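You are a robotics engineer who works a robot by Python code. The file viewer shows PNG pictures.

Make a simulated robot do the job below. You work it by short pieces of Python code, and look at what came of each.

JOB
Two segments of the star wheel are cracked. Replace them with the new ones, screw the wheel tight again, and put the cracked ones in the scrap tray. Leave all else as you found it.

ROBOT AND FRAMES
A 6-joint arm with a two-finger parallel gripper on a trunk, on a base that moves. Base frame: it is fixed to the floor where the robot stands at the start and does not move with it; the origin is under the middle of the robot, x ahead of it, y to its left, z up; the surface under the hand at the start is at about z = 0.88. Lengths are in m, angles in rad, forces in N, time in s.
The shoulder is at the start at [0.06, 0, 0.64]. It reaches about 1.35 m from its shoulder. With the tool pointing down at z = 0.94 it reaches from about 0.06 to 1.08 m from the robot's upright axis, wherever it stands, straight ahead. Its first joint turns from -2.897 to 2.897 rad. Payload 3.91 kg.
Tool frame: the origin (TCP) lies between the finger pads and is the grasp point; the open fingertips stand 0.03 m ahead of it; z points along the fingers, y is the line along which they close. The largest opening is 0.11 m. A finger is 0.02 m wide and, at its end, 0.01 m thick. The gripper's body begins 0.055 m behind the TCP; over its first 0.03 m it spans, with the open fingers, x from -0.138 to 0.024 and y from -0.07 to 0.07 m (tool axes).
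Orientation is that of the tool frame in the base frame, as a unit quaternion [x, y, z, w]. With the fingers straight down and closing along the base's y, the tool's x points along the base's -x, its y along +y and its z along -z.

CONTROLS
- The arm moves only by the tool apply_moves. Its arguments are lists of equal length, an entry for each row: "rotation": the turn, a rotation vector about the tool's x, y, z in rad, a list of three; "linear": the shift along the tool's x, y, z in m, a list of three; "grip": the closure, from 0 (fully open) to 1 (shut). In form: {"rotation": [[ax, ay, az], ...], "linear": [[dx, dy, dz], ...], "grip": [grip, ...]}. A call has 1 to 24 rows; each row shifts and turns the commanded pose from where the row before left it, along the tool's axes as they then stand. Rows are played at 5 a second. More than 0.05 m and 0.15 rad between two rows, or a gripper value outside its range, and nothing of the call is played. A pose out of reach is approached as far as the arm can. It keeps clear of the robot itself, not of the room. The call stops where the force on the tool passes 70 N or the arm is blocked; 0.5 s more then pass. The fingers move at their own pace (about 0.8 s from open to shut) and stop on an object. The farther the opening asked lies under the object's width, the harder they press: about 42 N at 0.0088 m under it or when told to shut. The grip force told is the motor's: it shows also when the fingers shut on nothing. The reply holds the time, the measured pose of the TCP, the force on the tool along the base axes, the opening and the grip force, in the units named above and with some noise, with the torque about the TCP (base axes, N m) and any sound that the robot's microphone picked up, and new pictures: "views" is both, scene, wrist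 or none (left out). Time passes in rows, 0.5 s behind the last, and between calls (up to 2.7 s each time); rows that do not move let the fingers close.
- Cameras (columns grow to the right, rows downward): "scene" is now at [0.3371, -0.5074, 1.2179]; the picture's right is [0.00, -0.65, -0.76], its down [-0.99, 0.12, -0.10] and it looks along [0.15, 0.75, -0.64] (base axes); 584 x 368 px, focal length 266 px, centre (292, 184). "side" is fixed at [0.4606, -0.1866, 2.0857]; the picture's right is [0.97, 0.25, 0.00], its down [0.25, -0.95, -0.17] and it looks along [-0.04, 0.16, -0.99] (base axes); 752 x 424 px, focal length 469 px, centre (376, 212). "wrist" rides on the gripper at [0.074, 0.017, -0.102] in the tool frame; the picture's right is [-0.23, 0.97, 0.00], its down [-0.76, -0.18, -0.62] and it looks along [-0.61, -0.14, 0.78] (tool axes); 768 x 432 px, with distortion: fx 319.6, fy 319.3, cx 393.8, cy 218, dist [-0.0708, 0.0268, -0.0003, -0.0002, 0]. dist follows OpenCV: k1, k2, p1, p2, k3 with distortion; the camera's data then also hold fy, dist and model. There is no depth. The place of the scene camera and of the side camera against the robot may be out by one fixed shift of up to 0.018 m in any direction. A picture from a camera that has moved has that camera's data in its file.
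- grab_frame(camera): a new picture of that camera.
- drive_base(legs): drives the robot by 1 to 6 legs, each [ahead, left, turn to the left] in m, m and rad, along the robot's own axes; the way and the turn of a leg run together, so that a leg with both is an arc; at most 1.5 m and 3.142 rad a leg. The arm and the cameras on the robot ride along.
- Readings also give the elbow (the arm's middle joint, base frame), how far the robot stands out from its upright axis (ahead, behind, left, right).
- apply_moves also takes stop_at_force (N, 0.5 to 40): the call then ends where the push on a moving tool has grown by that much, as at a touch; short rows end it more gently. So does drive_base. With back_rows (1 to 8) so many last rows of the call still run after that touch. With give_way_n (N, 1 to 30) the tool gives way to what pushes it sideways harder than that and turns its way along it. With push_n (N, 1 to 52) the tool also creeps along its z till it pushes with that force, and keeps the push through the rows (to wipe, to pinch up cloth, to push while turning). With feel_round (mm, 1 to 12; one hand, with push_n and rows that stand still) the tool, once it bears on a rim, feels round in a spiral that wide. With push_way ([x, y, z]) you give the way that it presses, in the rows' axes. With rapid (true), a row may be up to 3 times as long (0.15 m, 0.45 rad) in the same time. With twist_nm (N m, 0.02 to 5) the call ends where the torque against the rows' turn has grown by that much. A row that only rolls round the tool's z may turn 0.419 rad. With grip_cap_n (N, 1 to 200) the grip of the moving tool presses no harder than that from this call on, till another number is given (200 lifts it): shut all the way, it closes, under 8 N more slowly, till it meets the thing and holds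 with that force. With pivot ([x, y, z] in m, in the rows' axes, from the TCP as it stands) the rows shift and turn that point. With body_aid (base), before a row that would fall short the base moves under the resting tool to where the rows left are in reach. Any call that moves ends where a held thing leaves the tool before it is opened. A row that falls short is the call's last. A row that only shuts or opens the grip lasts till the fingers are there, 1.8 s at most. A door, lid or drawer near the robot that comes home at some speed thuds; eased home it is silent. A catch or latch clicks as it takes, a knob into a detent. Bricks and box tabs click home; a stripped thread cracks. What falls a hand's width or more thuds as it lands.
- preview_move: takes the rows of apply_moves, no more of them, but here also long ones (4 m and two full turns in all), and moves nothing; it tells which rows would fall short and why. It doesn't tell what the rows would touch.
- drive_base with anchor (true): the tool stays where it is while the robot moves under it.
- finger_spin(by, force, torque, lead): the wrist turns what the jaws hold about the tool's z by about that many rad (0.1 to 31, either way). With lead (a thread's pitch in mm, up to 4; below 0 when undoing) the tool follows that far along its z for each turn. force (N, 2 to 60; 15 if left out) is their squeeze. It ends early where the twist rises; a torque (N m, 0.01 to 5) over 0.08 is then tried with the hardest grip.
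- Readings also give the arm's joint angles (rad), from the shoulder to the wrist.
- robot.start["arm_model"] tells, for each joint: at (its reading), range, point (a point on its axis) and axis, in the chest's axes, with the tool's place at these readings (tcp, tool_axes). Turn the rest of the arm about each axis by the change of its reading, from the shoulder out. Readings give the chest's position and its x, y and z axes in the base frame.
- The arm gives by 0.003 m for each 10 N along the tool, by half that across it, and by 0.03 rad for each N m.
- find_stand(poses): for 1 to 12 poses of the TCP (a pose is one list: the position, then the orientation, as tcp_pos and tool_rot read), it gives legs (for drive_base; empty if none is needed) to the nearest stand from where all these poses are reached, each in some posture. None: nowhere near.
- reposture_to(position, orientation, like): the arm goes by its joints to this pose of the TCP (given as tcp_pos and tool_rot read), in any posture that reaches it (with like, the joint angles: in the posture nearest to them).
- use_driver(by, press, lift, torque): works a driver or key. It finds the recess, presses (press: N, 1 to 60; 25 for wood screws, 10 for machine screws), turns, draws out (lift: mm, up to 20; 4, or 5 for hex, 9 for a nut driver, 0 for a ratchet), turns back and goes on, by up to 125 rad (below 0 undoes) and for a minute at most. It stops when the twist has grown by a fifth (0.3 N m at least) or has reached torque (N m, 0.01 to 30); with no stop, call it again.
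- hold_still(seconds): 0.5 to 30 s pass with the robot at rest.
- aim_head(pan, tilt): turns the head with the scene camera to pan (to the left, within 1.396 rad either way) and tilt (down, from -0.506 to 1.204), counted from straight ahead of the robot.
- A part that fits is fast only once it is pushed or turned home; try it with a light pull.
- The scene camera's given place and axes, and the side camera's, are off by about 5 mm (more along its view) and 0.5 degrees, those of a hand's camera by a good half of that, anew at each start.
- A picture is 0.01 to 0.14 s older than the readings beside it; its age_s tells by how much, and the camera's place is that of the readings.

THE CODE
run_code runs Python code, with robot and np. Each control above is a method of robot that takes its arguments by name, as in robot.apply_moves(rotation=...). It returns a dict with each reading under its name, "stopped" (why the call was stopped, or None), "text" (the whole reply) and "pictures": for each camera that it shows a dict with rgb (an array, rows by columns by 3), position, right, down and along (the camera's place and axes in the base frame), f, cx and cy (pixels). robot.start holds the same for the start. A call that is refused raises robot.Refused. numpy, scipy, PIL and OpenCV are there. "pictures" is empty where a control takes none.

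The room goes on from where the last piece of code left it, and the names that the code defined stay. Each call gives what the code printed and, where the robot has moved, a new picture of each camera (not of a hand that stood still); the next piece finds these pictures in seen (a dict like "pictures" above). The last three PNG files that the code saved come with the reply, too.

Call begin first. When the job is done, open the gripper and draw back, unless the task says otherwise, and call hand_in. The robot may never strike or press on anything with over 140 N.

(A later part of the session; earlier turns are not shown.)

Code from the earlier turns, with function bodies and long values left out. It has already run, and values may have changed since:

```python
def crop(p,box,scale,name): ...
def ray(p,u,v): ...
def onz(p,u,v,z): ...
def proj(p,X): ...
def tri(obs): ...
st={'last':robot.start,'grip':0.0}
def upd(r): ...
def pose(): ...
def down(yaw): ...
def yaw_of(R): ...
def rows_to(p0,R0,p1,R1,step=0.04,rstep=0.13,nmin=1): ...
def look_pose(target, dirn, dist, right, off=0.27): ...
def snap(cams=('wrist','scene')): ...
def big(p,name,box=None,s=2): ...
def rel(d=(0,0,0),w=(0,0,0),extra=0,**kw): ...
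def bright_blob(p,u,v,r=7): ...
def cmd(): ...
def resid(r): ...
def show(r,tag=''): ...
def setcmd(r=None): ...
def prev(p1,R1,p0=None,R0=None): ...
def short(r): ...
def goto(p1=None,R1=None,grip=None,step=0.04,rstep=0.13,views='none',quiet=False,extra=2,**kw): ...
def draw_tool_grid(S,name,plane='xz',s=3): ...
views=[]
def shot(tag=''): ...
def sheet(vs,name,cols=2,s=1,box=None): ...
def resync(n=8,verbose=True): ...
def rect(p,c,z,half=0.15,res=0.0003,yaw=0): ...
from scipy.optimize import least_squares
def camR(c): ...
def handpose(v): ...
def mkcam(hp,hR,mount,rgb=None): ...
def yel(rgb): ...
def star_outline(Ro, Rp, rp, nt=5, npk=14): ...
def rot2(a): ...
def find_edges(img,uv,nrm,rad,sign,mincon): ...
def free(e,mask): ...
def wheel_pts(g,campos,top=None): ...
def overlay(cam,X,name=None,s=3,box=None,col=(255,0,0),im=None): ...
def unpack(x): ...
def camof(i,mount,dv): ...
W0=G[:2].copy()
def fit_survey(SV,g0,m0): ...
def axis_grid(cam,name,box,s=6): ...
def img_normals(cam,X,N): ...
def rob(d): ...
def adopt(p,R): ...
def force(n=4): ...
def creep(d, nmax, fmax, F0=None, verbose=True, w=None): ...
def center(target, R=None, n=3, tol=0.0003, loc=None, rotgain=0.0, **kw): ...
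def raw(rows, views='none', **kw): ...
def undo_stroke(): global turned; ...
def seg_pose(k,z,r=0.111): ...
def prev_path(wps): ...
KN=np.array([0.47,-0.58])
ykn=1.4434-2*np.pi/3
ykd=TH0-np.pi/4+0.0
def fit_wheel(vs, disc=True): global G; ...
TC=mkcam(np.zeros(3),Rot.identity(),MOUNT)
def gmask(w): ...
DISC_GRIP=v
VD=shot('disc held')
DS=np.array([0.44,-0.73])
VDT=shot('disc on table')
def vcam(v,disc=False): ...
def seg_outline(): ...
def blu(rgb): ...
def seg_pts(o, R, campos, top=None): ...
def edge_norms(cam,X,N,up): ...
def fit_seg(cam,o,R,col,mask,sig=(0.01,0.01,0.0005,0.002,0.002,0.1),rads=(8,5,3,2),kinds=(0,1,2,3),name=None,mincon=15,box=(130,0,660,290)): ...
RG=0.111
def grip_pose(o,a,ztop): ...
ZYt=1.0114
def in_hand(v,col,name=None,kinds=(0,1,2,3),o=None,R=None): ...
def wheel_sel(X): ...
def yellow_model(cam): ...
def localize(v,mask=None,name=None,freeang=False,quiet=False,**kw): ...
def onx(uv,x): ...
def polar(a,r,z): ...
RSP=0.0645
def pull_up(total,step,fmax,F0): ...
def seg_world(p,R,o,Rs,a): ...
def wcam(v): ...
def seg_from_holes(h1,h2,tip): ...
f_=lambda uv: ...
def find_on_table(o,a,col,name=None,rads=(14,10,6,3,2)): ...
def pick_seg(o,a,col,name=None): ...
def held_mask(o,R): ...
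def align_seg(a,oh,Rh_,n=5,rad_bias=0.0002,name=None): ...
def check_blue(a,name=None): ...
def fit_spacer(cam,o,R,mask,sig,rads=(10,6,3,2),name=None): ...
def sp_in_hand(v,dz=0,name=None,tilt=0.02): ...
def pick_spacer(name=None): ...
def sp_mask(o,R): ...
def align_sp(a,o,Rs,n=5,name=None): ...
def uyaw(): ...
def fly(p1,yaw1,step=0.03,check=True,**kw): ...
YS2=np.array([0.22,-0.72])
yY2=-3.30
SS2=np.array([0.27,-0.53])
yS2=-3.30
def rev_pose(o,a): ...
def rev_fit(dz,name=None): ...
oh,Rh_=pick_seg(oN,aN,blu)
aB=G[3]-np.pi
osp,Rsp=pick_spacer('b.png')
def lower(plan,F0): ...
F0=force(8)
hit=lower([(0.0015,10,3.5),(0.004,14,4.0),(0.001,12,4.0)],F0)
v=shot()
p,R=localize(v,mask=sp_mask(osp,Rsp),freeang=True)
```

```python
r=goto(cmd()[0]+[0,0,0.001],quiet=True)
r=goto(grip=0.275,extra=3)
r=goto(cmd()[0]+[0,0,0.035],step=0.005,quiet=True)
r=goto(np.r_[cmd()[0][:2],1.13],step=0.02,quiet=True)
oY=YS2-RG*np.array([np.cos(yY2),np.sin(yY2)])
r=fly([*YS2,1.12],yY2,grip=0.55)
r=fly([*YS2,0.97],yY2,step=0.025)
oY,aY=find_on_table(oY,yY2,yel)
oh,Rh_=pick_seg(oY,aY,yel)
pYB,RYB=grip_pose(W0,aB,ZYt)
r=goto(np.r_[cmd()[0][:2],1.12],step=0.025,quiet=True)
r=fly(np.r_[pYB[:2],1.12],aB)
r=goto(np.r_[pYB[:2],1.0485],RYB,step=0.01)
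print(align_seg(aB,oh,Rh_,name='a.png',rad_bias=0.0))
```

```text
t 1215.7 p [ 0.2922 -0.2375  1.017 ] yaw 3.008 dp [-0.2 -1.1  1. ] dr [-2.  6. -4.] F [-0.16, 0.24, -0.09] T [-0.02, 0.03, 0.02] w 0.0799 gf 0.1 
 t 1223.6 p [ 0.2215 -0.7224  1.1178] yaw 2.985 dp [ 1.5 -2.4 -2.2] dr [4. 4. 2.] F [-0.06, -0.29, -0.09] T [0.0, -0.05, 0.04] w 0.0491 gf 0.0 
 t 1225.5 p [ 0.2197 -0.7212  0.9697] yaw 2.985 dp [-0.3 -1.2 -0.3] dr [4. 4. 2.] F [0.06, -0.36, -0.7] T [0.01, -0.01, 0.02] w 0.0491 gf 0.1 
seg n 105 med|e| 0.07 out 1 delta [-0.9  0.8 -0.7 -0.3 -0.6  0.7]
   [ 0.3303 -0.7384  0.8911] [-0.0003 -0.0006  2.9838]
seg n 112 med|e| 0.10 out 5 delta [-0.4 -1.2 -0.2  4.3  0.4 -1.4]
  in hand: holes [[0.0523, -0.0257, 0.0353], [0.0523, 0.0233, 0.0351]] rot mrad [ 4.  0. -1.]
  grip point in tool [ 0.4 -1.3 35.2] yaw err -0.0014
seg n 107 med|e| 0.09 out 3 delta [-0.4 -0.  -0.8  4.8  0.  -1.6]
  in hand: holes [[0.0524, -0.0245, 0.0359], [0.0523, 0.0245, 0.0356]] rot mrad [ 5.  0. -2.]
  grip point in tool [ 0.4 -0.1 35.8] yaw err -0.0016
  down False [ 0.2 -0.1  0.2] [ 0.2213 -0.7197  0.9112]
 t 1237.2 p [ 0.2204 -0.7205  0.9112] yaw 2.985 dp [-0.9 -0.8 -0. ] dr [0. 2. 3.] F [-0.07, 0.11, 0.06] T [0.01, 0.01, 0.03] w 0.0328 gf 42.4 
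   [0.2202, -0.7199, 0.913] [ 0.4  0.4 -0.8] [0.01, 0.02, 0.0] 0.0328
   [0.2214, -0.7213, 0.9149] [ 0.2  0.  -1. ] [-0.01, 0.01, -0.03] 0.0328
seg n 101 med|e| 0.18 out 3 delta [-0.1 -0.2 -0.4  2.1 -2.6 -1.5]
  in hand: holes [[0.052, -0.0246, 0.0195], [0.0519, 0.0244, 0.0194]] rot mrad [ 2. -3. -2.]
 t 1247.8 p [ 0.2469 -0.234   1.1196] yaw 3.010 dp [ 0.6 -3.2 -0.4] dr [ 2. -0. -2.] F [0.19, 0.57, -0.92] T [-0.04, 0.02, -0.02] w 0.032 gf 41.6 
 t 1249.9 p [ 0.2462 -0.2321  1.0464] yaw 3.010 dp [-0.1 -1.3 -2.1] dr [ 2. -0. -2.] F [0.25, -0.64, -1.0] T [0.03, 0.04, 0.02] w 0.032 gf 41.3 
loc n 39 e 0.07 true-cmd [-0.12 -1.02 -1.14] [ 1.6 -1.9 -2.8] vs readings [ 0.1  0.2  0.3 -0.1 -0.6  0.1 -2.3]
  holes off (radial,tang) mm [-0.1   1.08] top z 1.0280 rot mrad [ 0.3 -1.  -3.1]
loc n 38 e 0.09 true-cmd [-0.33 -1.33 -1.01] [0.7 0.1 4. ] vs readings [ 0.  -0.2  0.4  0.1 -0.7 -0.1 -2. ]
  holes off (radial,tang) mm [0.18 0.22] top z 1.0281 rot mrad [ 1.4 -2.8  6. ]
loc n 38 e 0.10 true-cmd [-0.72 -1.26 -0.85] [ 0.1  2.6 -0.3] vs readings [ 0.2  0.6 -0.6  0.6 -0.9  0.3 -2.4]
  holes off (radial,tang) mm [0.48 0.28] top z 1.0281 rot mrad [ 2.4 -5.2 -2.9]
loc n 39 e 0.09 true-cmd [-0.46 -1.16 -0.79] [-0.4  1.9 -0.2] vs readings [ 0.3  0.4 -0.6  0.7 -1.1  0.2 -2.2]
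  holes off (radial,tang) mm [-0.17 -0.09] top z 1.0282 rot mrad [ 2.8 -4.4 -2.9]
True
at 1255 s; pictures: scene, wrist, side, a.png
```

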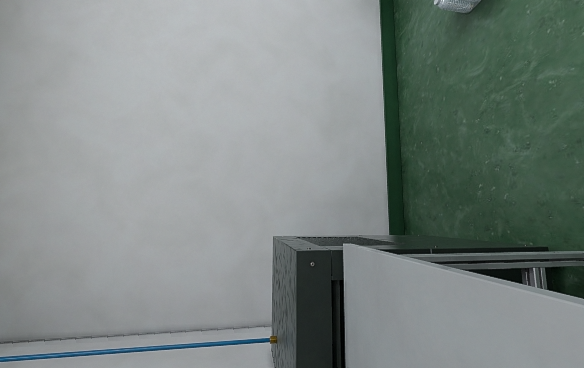

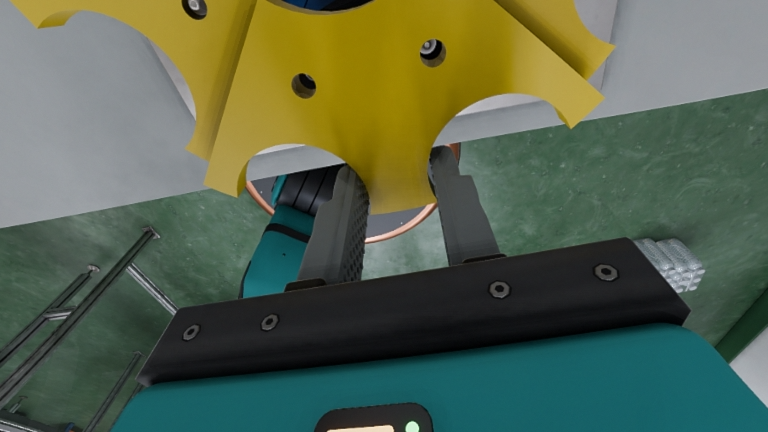

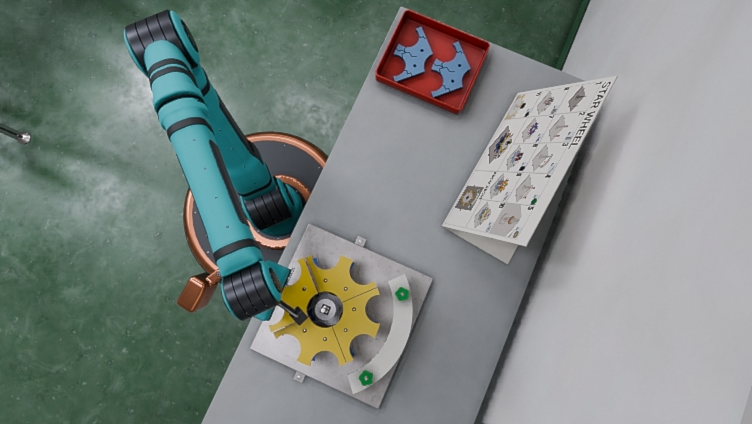

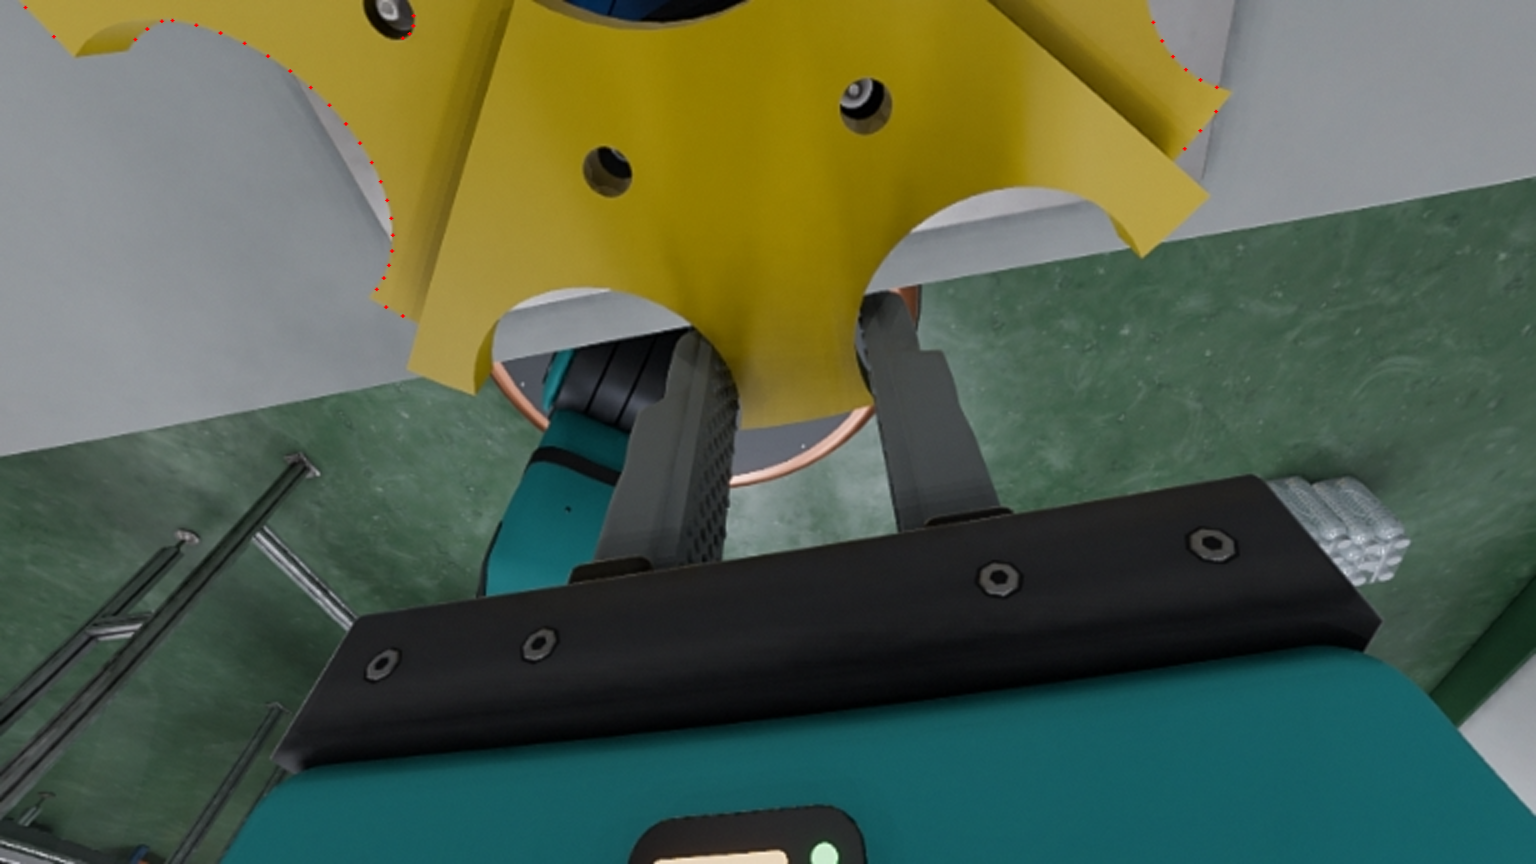

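```python
F0=force(8)
hit=lower([(0.0015,10,2.5),(0.001,9,2.8)],F0);print(hit)
v=shot();big(v,'a.png',s=2);p,R=localize(v,mask=held_mask(oh,Rh_),freeang=True);seg_world(p,R,*in_hand(v,yel,kinds=(0,3)),aB)
```

```text
z 1.0470 read [0.2455, -0.2307, 1.0465] dF [ 0.3 -0.  -0.2] T [-0.01, 0.02, 0.04] w 0.032
  z 1.0455 read [0.2473, -0.2308, 1.0446] dF [0.3 0.2 0. ] T [0.0, 0.02, 0.0] w 0.032
  z 1.0440 read [0.2456, -0.2309, 1.0434] dF [ 0.1  0.  -0.2] T [-0.02, 0.03, -0.03] w 0.032
  z 1.0425 read [0.2465, -0.231, 1.0418] dF [ 0.1  0.1 -0.4] T [0.05, 0.06, 0.0] w 0.032
  z 1.0410 read [0.2462, -0.2317, 1.0398] dF [-0.3  0.   0. ] T [0.0, 0.0, -0.01] w 0.032
  z 1.0395 read [0.2468, -0.231, 1.0386] dF [0.3 0.4 0. ] T [0.0, 0.01, 0.02] w 0.032
  z 1.0380 read [0.2461, -0.2324, 1.0371] dF [-0.1  0.6  0.2] T [-0.01, 0.02, 0.04] w 0.032
  z 1.0365 read [0.2458, -0.2312, 1.0354] dF [-0.2  0.2  0.2] T [0.03, 0.01, 0.01] w 0.032
  z 1.0350 read [0.2464, -0.2311, 1.0349] dF [ 0.3 -0.1 -0.2] T [0.02, 0.04, 0.01] w 0.032
  z 1.0335 read [0.2461, -0.2306, 1.0325] dF [ 0.1  0.1 -0.4] T [0.02, 0.0, 0.01] w 0.032
  z 1.0325 read [0.2465, -0.2305, 1.0317] dF [ 0.1 -0.1 -0.2] T [-0.02, 0.05, -0.04] w 0.032
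  z 1.0315 read [0.2459, -0.2317, 1.0305] dF [-0.1  0.4 -0.1] T [0.01, 0.02, 0.02] w 0.032
  z 1.0305 read [0.2465, -0.2319, 1.0295] dF [-0.2  0.1 -0.3] T [-0.03, 0.03, 0.01] w 0.032
  z 1.0295 read [0.246, -0.2319, 1.0293] dF [0.2 0.5 2.1] T [0.01, -0.08, -0.04] w 0.032
  z 1.0285 read [0.2461, -0.2309, 1.0304] dF [1.  0.4 4.9] T [0.01, -0.11, 0.03] w 0.032
True
loc n 40 e 0.10 true-cmd [-0.72 -1.28  1.16] [ 1.1 -2.9  0.3] vs readings [ 0.4 -0.2 -0.1  0.  -1.  -0.  -1.2]
seg n 59 med|e| 0.11 out 0 delta [-0.3 -0.1 -0.   2.6 -1.6 -1.1]
  in hand: holes [[0.0522, -0.0246, 0.0191], [0.0521, 0.0244, 0.019]] rot mrad [ 3. -2. -1.]
  holes off (radial,tang) mm [-0.22 -0.06] top z 1.0107 rot mrad [ 1.2  1.2 -3.1]
at 1273 s; pictures: scene, wrist, side, a.png
```

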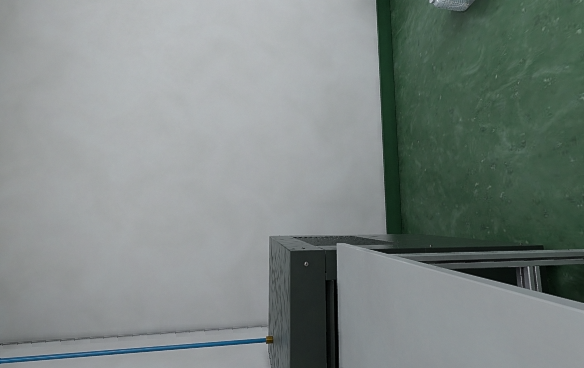

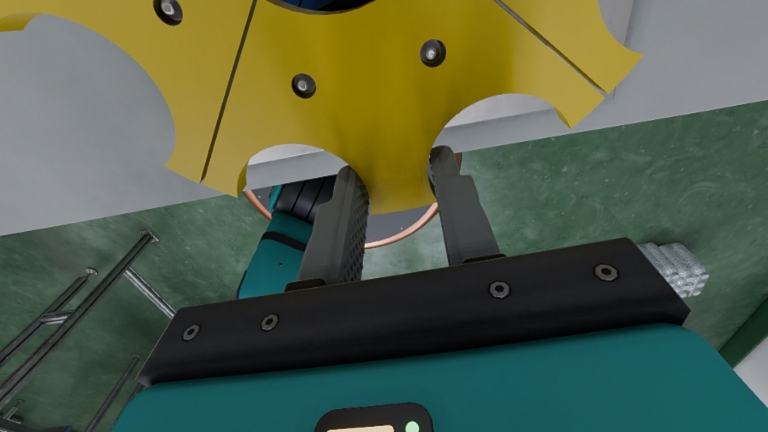

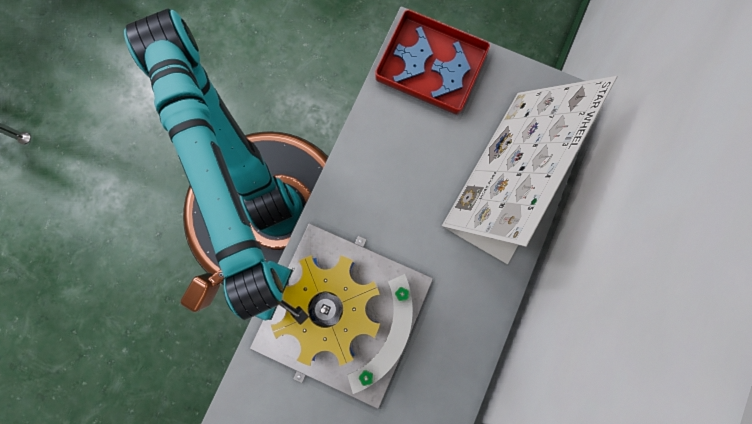

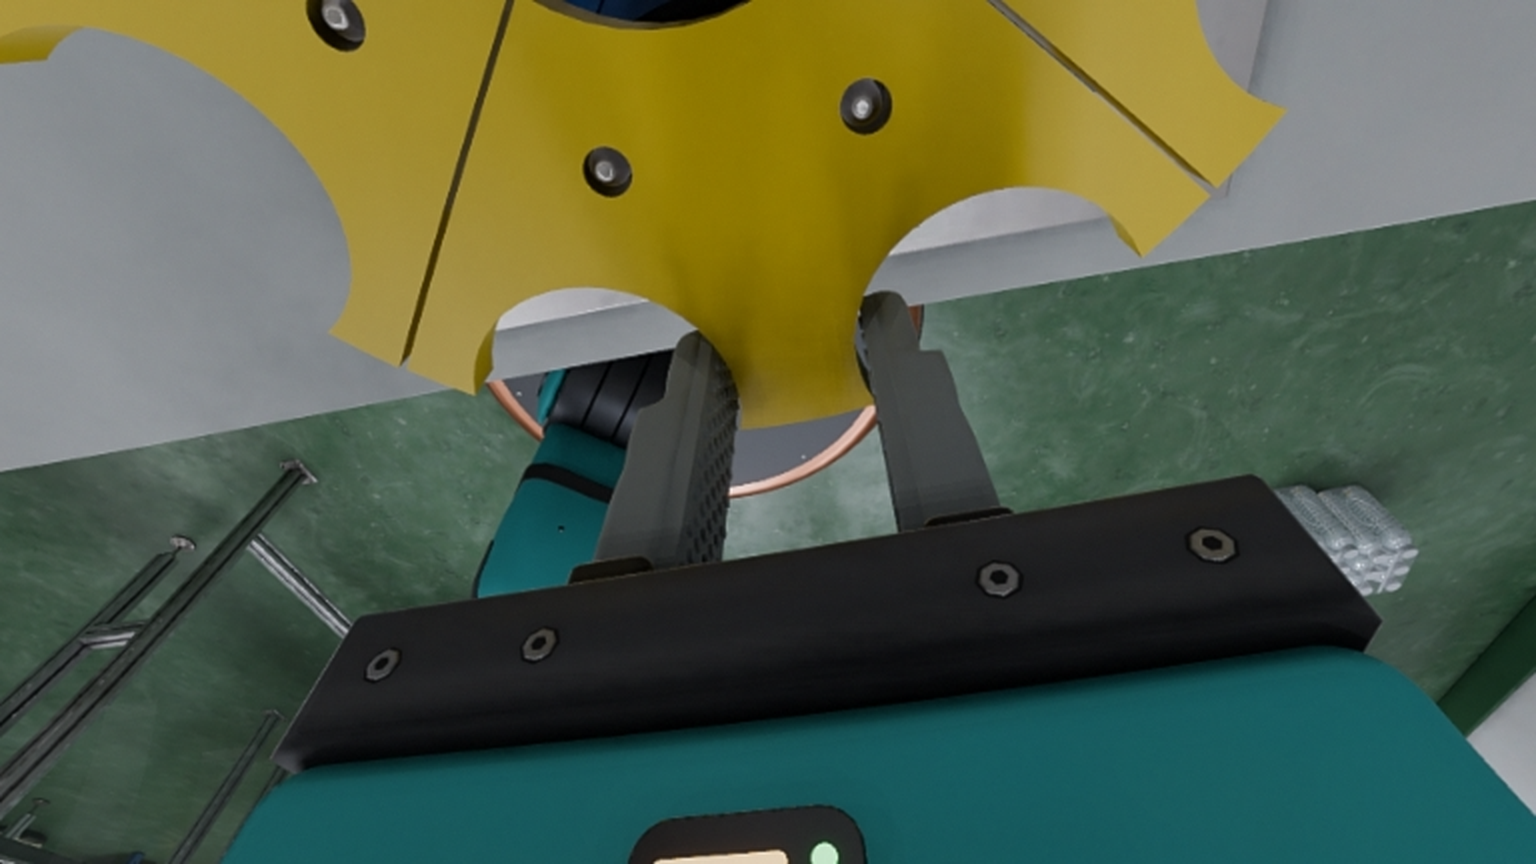

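```python
print(cmd(), uyaw())
```

```text
(array([ 0.2469, -0.2295,  1.0285]), Rotation.from_matrix(array([[ 0.9912, -0.1324,  0.    ],
                            [-0.1324, -0.9912, -0.    ],
                            [ 0.    ,  0.    , -1.    ]]))) -3.274346719720276
at 1273 s; pictures: none, as the robot has not moved
```

```python
goto(cmd()[0]+[0,0,0.0012],quiet=True); goto(grip=0.55,extra=3)
goto(cmd()[0]+[0,0,0.02],step=0.005)
p=cmd()[0].copy();p[2]=1.14
goto(p,step=0.02)
present=[0,1,2,3]
v=shot();localize(v,name='loc.png',freeang=True);print(v['dth'])
```

```text
t 1275.6 p [ 0.2461 -0.231   1.0279] yaw 3.008 dp [-0.8 -1.5 -1.8] dr [ 0.  2. -1.] F [-0.07, -0.05, 0.42] T [-0.03, 0.01, -0.02] w 0.0493 gf 0.1 
 t 1276.9 p [ 0.2459 -0.2317  1.0494] yaw 3.008 dp [-1.  -2.2 -0.3] dr [ 0.  2. -1.] F [-0.2, -0.32, 0.27] T [-0.01, 0.01, 0.0] w 0.0493 gf 0.0 
 t 1278.5 p [ 0.246  -0.2305  1.1395] yaw 3.008 dp [-0.9 -1.  -0.5] dr [ 0.  2. -1.] F [-0.21, 0.03, 0.3] T [-0.02, 0.0, -0.02] w 0.0493 gf 0.1 
loc n 102 e 0.11 true-cmd [-0.41 -0.6  -0.23] [-0.7  0.8 -0.6] vs readings [ 0.4  0.1  0.   0.6 -0.7  0.1 -3. ]
-0.003028688359193477
at 1279 s; pictures: scene, wrist, side, loc.png
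```

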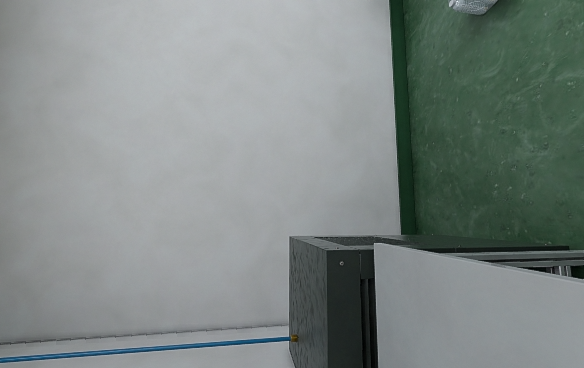

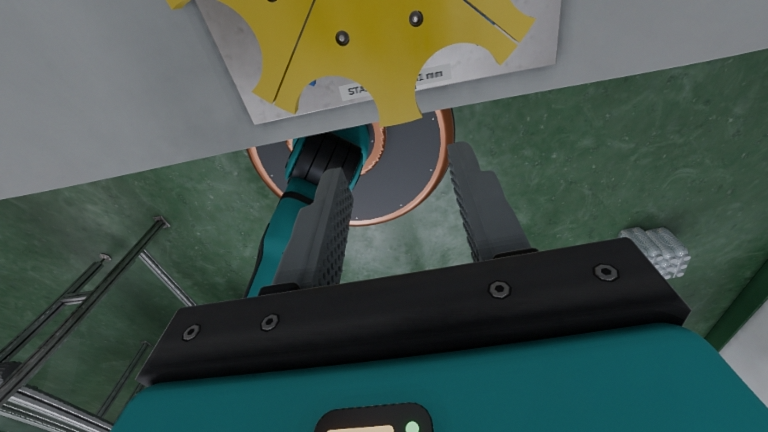

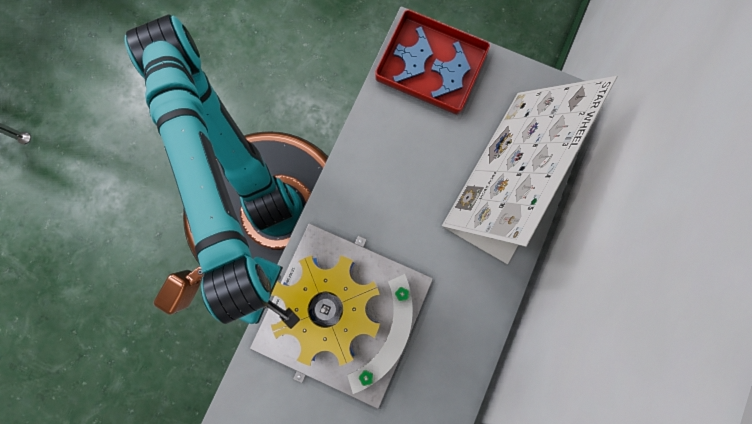

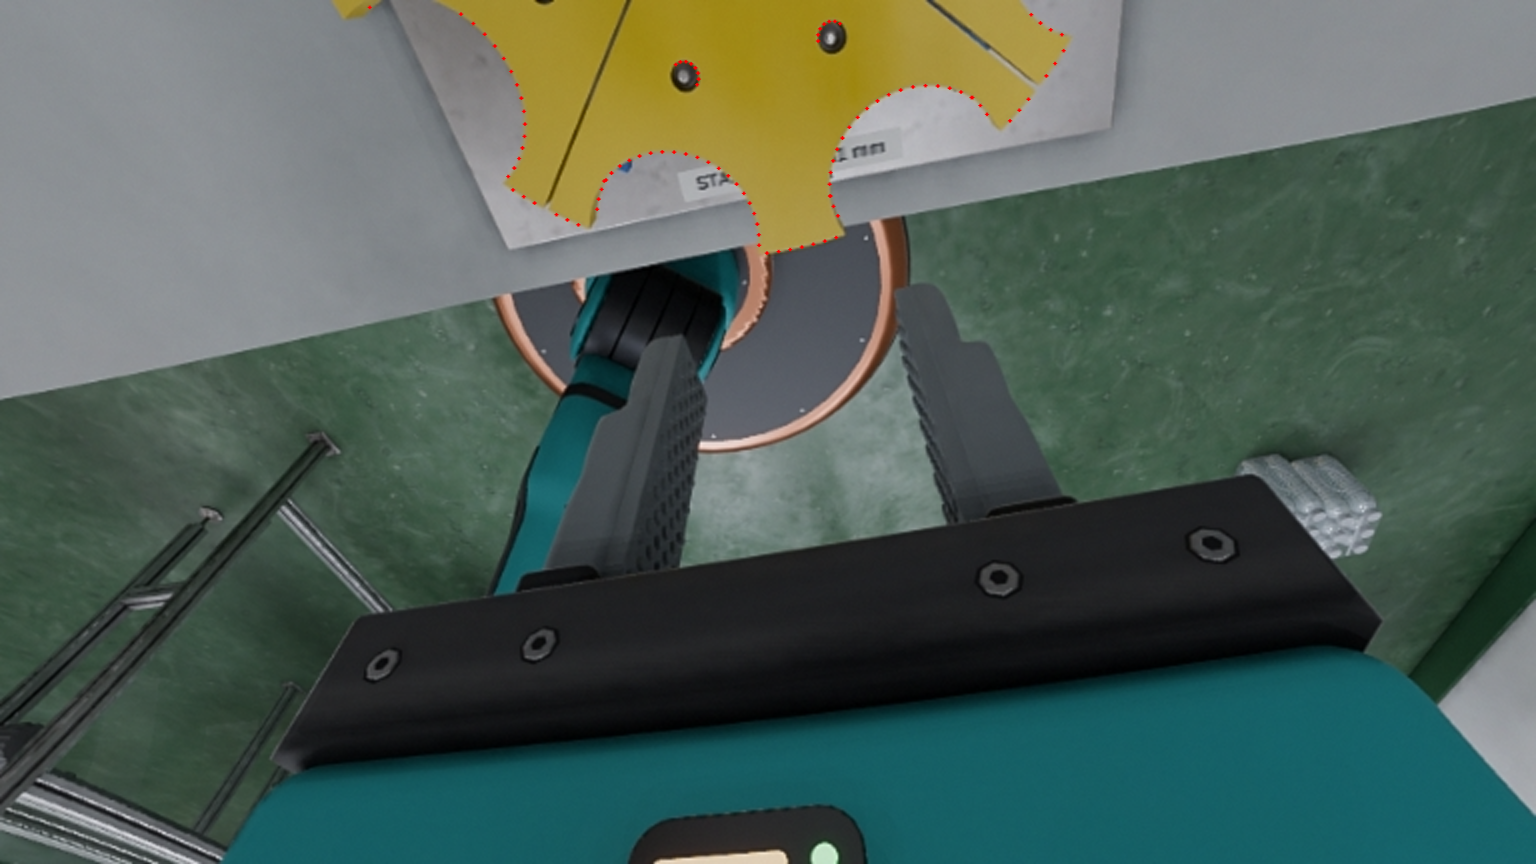

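```python
print(ykd,ykn,DS,KN,W0)
fly([W0[0],W0[1],1.16],ykd,grip=0.35)
v=shot();localize(v,name='loc.png',freeang=True);print(v['dth'])
VW_before_disc=v
from PIL import Image
Image.fromarray(DISC_GRIP['rgb']).save('a.png');Image.fromarray(VDT['rgb']).save('b.png')
print(VDT['cp'],VDT['mp'],VDT['w'],DISC_GRIP['cp'],DISC_GRIP['mp'])
```

```text
-0.9438178909326186 -0.6509951023931952 [ 0.44 -0.73] [ 0.47 -0.58] [ 0.3563 -0.2453]
 t 1284.1 p [ 0.3568 -0.2471  1.159 ] yaw -0.938 dp [ 0.5 -1.8 -1. ] dr [-2.  1.  6.] F [0.13, 0.39, -0.2] T [-0.01, -0.03, 0.01] w 0.0714 gf 0.1 
loc n 250 e 0.17 true-cmd [-0.32 -1.02 -0.61] [-3.5  1.8  5. ] vs readings [ 0.4  0.1 -0.5 -1.5  0.4  0.  -2. ]
-0.0020367418566337257
[ 0.44  -0.73   0.919] [ 0.4399 -0.731   0.9197] 0.0719 [ 0.3563 -0.2453  1.05  ] [ 0.3558 -0.2459  1.0508]
at 1285 s; pictures: scene, wrist, side, loc.png, a.png, b.png
```

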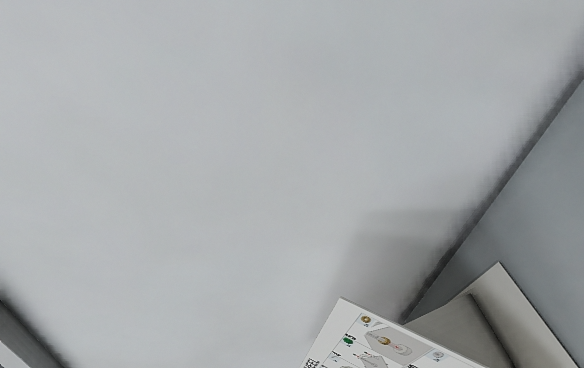

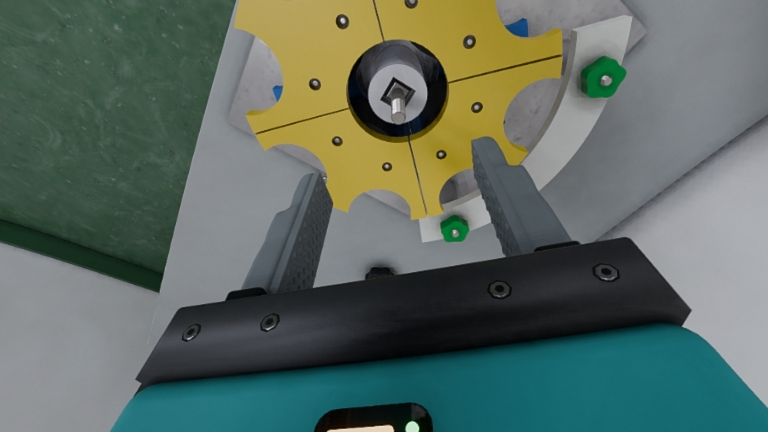

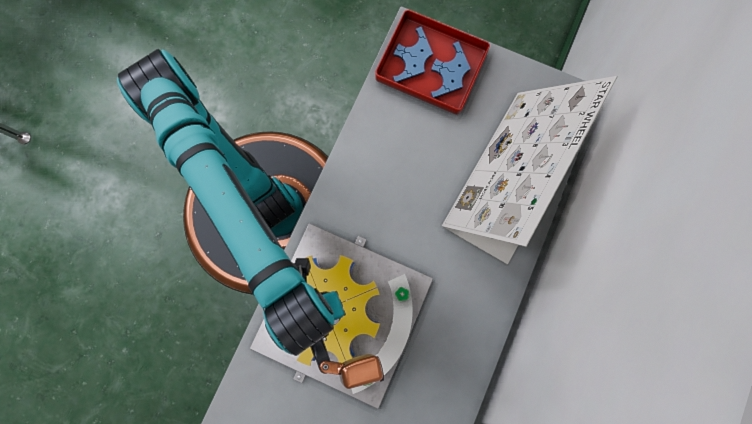

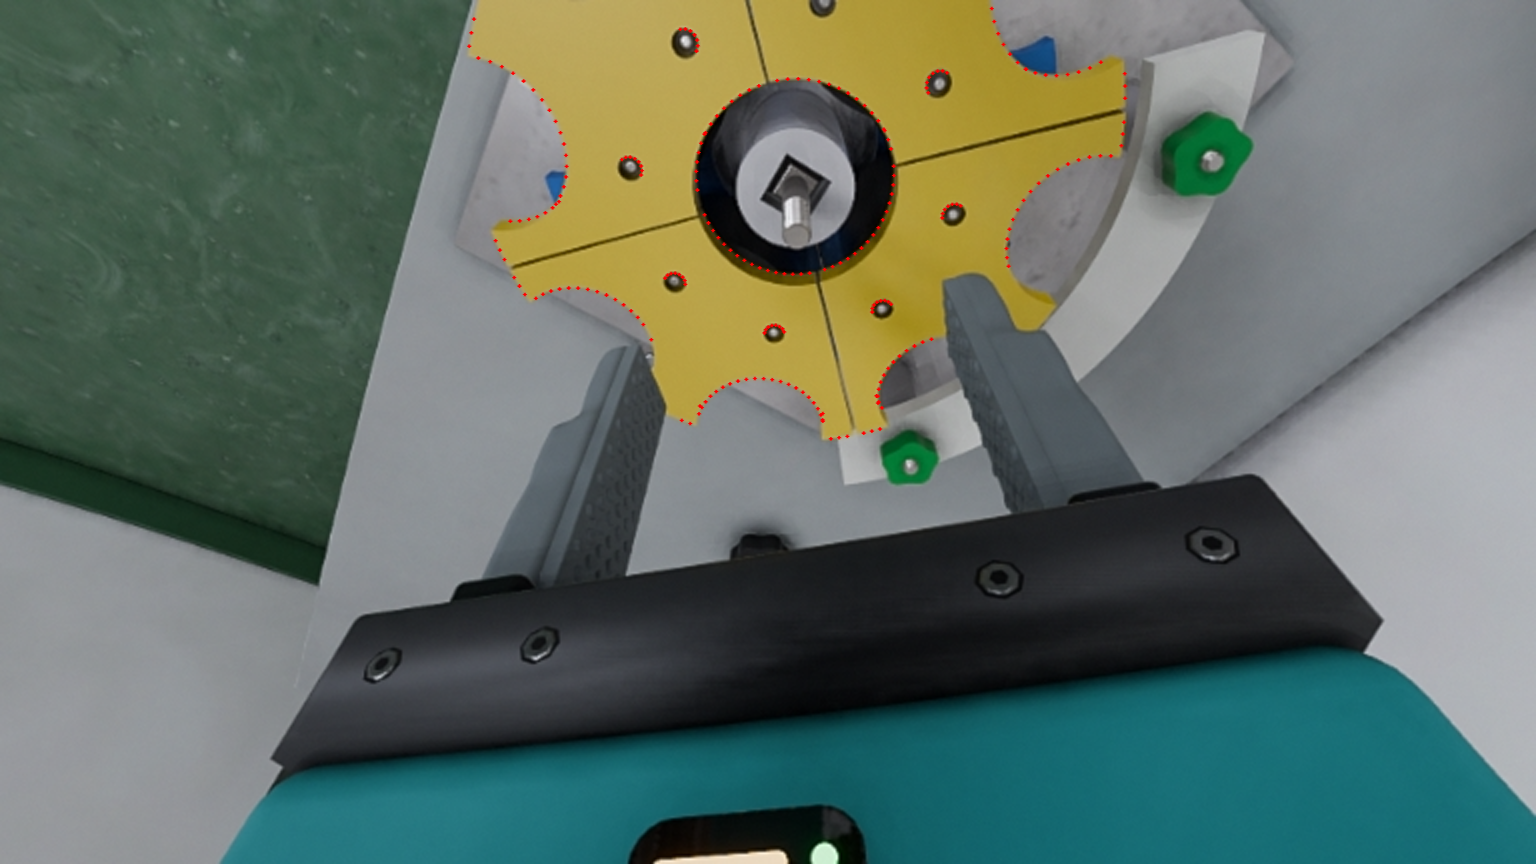

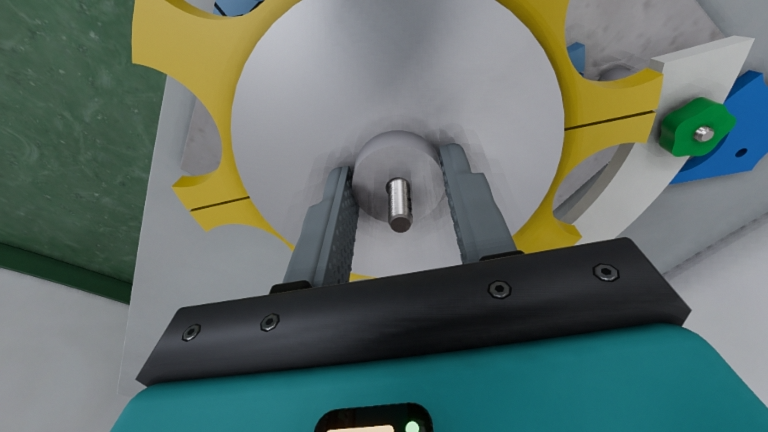

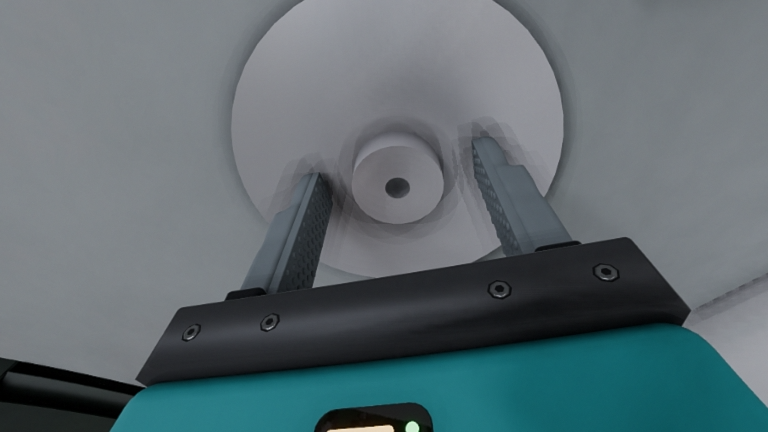

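```python
fly([DS[0],DS[1],1.16],ykd,grip=0.35)
goto([DS[0],DS[1],0.97],down(ykd),step=0.03)
for i in range(4): goto(quiet=True)
resync(5)
goto([DS[0],DS[1],0.945],down(ykd),step=0.01)
v=shot()
def circ(c,r,z,n=72):
    a=np.linspace(0,2*np.pi,n,endpoint=False);return np.c_[c[0]+r*np.cos(a),c[1]+r*np.sin(a),np.full(n,z)]
overlay(wcam(v),np.r_[circ(DS,0.08,0.886),circ(DS,0.02,0.902),circ(DS,0.0055,0.902,12)],'a.png',2)
```

```text
t 1288.7 p [ 0.4408 -0.731   1.1605] yaw -0.941 dp [ 0.8 -1.   0.5] dr [3. 1. 3.] F [-0.07, -0.37, 0.87] T [0.0, -0.03, -0.04] w 0.0714 gf 0.1 
 t 1291.0 p [ 0.4404 -0.7315  0.9683] yaw -0.938 dp [ 0.4 -1.5 -1.7] dr [ 2. -1.  6.] F [0.7, -0.38, -0.2] T [0.03, 0.01, 0.01] w 0.0714 gf 0.0 
resync 5 [ 1.68 -1.98  0.22  1.78 -0.91  5.79] sd [0.64 0.24 0.96 0.   0.   0.  ]
 t 1294.9 p [ 0.4397 -0.7292  0.9439] yaw -0.949 dp [-0.3  0.8 -1.1] dr [ 1.  2. -5.] F [-0.12, -0.03, -0.23] T [0.02, -0.03, -0.02] w 0.0714 gf 0.1
at 1295 s; pictures: scene, wrist, side, a.png
```

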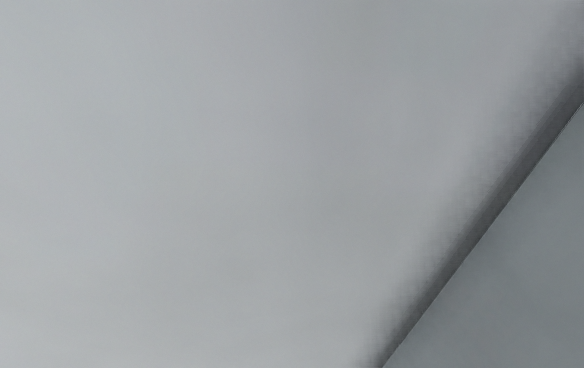

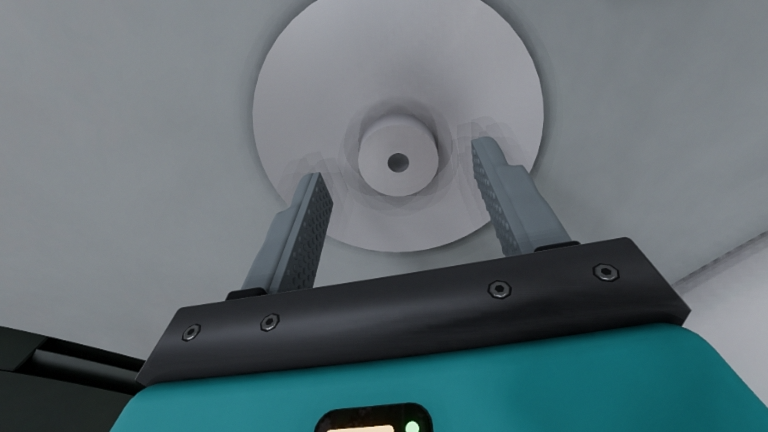

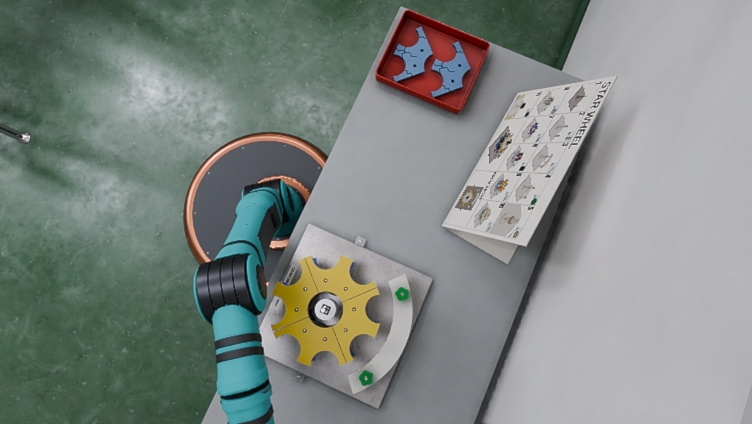

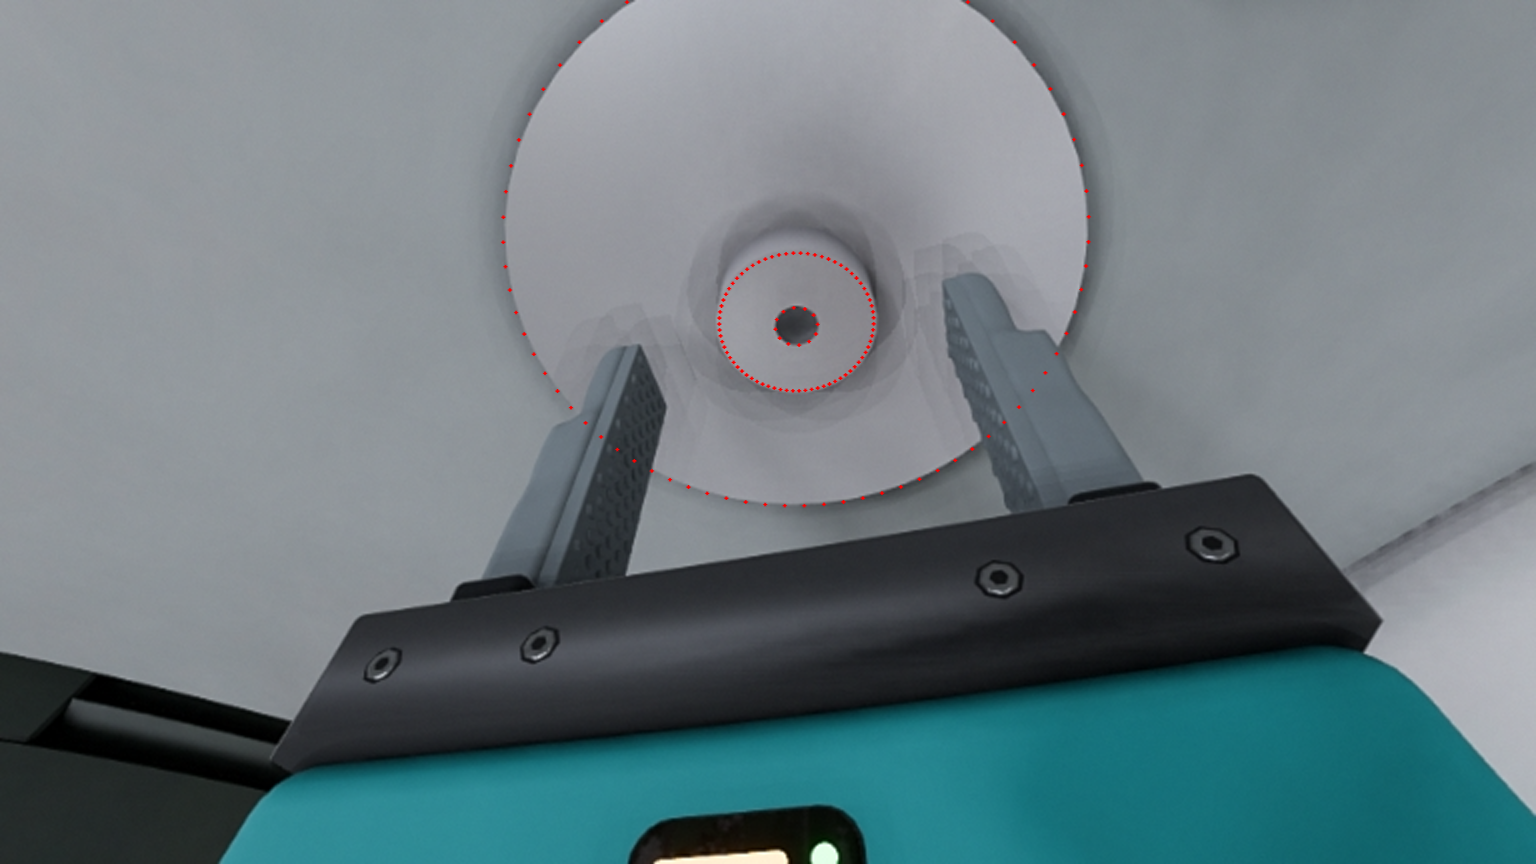

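```python
def fit_disc_tool(v,name=None):
    # disc centre (top of boss) in the tool frame, from the rim and the hole
    cam=dict(TC);cam['rgb']=v['rgb'];g=v['rgb'].astype(float).mean(2);m=gmask(v['w'])
    a=np.linspace(0,2*np.pi,90,endpoint=False);b=np.linspace(0,2*np.pi,24,endpoint=False)
    N=np.r_[np.c_[np.cos(a),np.sin(a),0*a],np.c_[np.cos(b),np.sin(b),0*b]]
    nr=len(a)
    def model(x): return np.r_[np.c_[x[0]+0.0797*np.cos(a),x[1]+0.0797*np.sin(a),np.full(len(a),x[2]+0.016)],np.c_[x[0]+0.0055*np.cos(b),x[1]+0.0055*np.sin(b),np.full(len(b),x[2])]]
    x=np.array([0,0,0.017])
    for rad in (6,3,2):
        uv,nn=edge_norms(cam,model(x),N,np.array([0,0,-1.]))
        e1,ok1=find_edges(g,uv[:nr],nn[:nr],rad,-1,3);e2,ok2=find_edges(g,uv[nr:],nn[nr:],rad,1,3)
        e=np.r_[e1,e2];ok=np.r_[ok1,ok2]&free(uv,m)&free(e,m)
        res=lambda x:((proj(cam,model(x)[ok])-e[ok])*nn[ok]).sum(1)
        x=least_squares(lambda x:rob(res(x)/0.4),x,x_scale=1e-3).x
    if name: overlay(cam,model(x)[ok],name,2)
    print('disc in tool',(x*1000).round(2),'n',ok[:nr].sum(),ok[nr:].sum(),'e %.2f'%np.median(abs(res(x))))
    return x
goto([DS[0],DS[1],0.9192],down(ykd),step=0.005,extra=4)
v=shot()
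fit_disc_tool(VDT);fit_disc_tool(v,'a.png')
```

```text
t 1297.5 p [ 0.4394 -0.7302  0.9191] yaw -0.949 dp [-0.6 -0.2 -0.1] dr [ 1.  2. -5.] F [-0.15, -0.12, -0.06] T [0.02, 0.0, -0.02] w 0.0714 gf 0.0 
disc in tool [ 0.03 -0.27 17.74] n 39 24 e 0.15
disc in tool [-0.64  0.25 17.17] n 39 24 e 0.18
at 1298 s; pictures: scene, wrist, side, a.png
```

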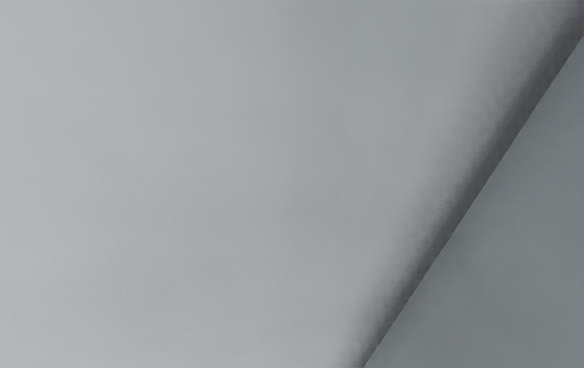

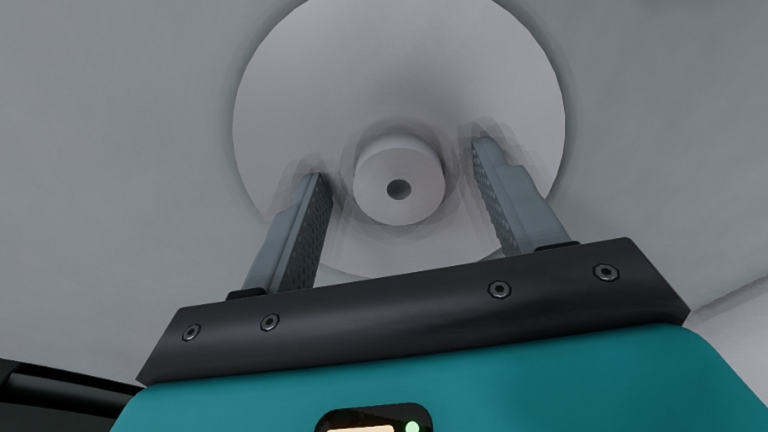

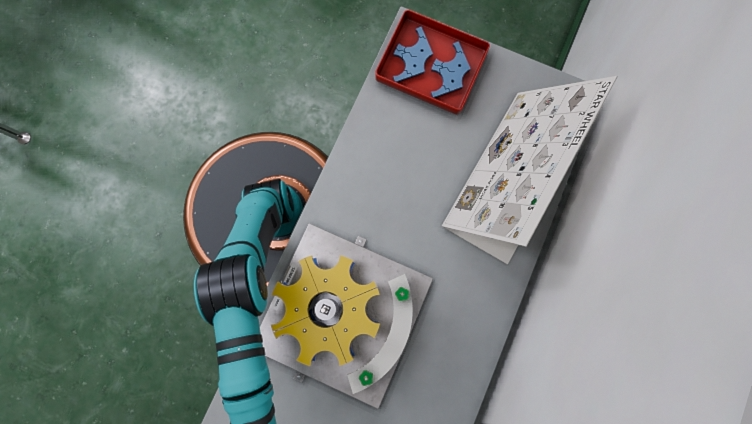

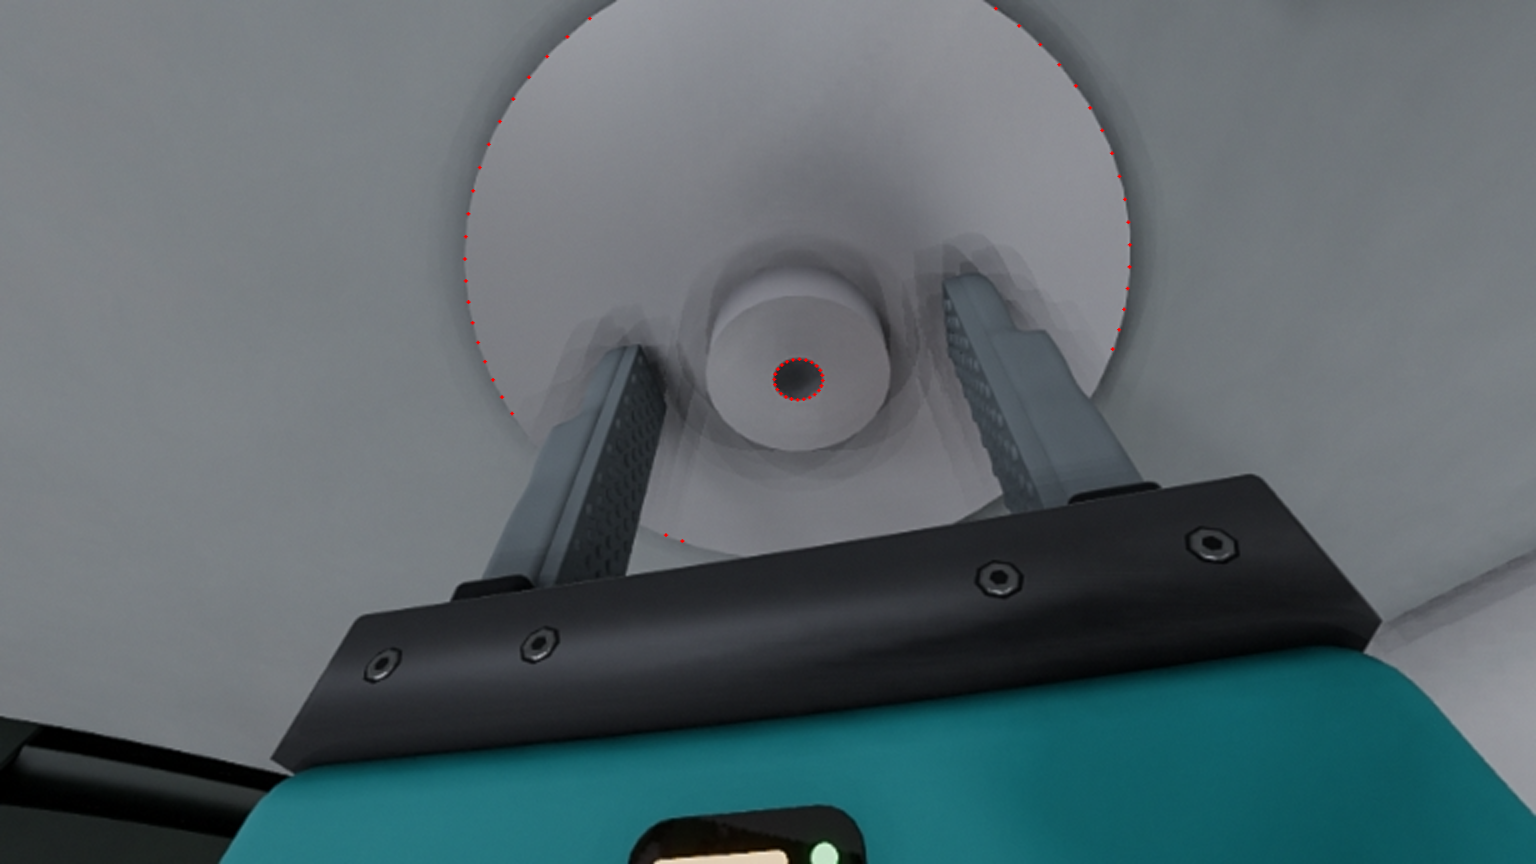

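```python
p,R=cmd();goto(p+R.apply([-0.0006,0.0003,0]),quiet=True,extra=3)
fit_disc_tool(shot())
goto(grip=0.58,extra=3,quiet=True);goto(grip=1.0,extra=5)
fit_disc_tool(shot())
goto(cmd()[0]+[0,0,0.01],step=0.002)
print(force(6))
goto(cmd()[0]+[0,0,0.05],step=0.01)
v=shot();xd=fit_disc_tool(v,'a.png');fit_disc_tool(VD)
```

```text
disc in tool [-0.65  0.26 17.16] n 39 24 e 0.16
 t 1302.2 p [ 0.4396 -0.7312  0.9189] yaw -0.947 dp [-1.  -0.9 -0.3] dr [ 2.  4. -3.] F [-0.21, 0.47, 0.16] T [-0.19, 0.11, -0.02] w 0.0415 gf 42.2 
disc in tool [-0.17  0.03 16.81] n 43 24 e 0.16
 t 1304.2 p [ 0.4406 -0.7294  0.9294] yaw -0.947 dp [0.  0.9 0.2] dr [ 2.  4. -3.] F [-0.4, 0.14, -3.83] T [0.01, 0.03, 0.01] w 0.0415 gf 42.0 
[-0.08  0.26 -3.6 ]
 t 1307.0 p [ 0.4403 -0.7308  0.9786] yaw -0.947 dp [-0.3 -0.5 -0.6] dr [ 2.  4. -3.] F [-0.25, 0.11, -3.12] T [0.03, 0.03, -0.01] w 0.0415 gf 42.0 
disc in tool [-0.21  0.02 16.81] n 34 24 e 0.20
disc in tool [ 0.4  -0.07 17.39] n 31 24 e 0.14
at 1308 s; pictures: scene, wrist, side, a.png
```

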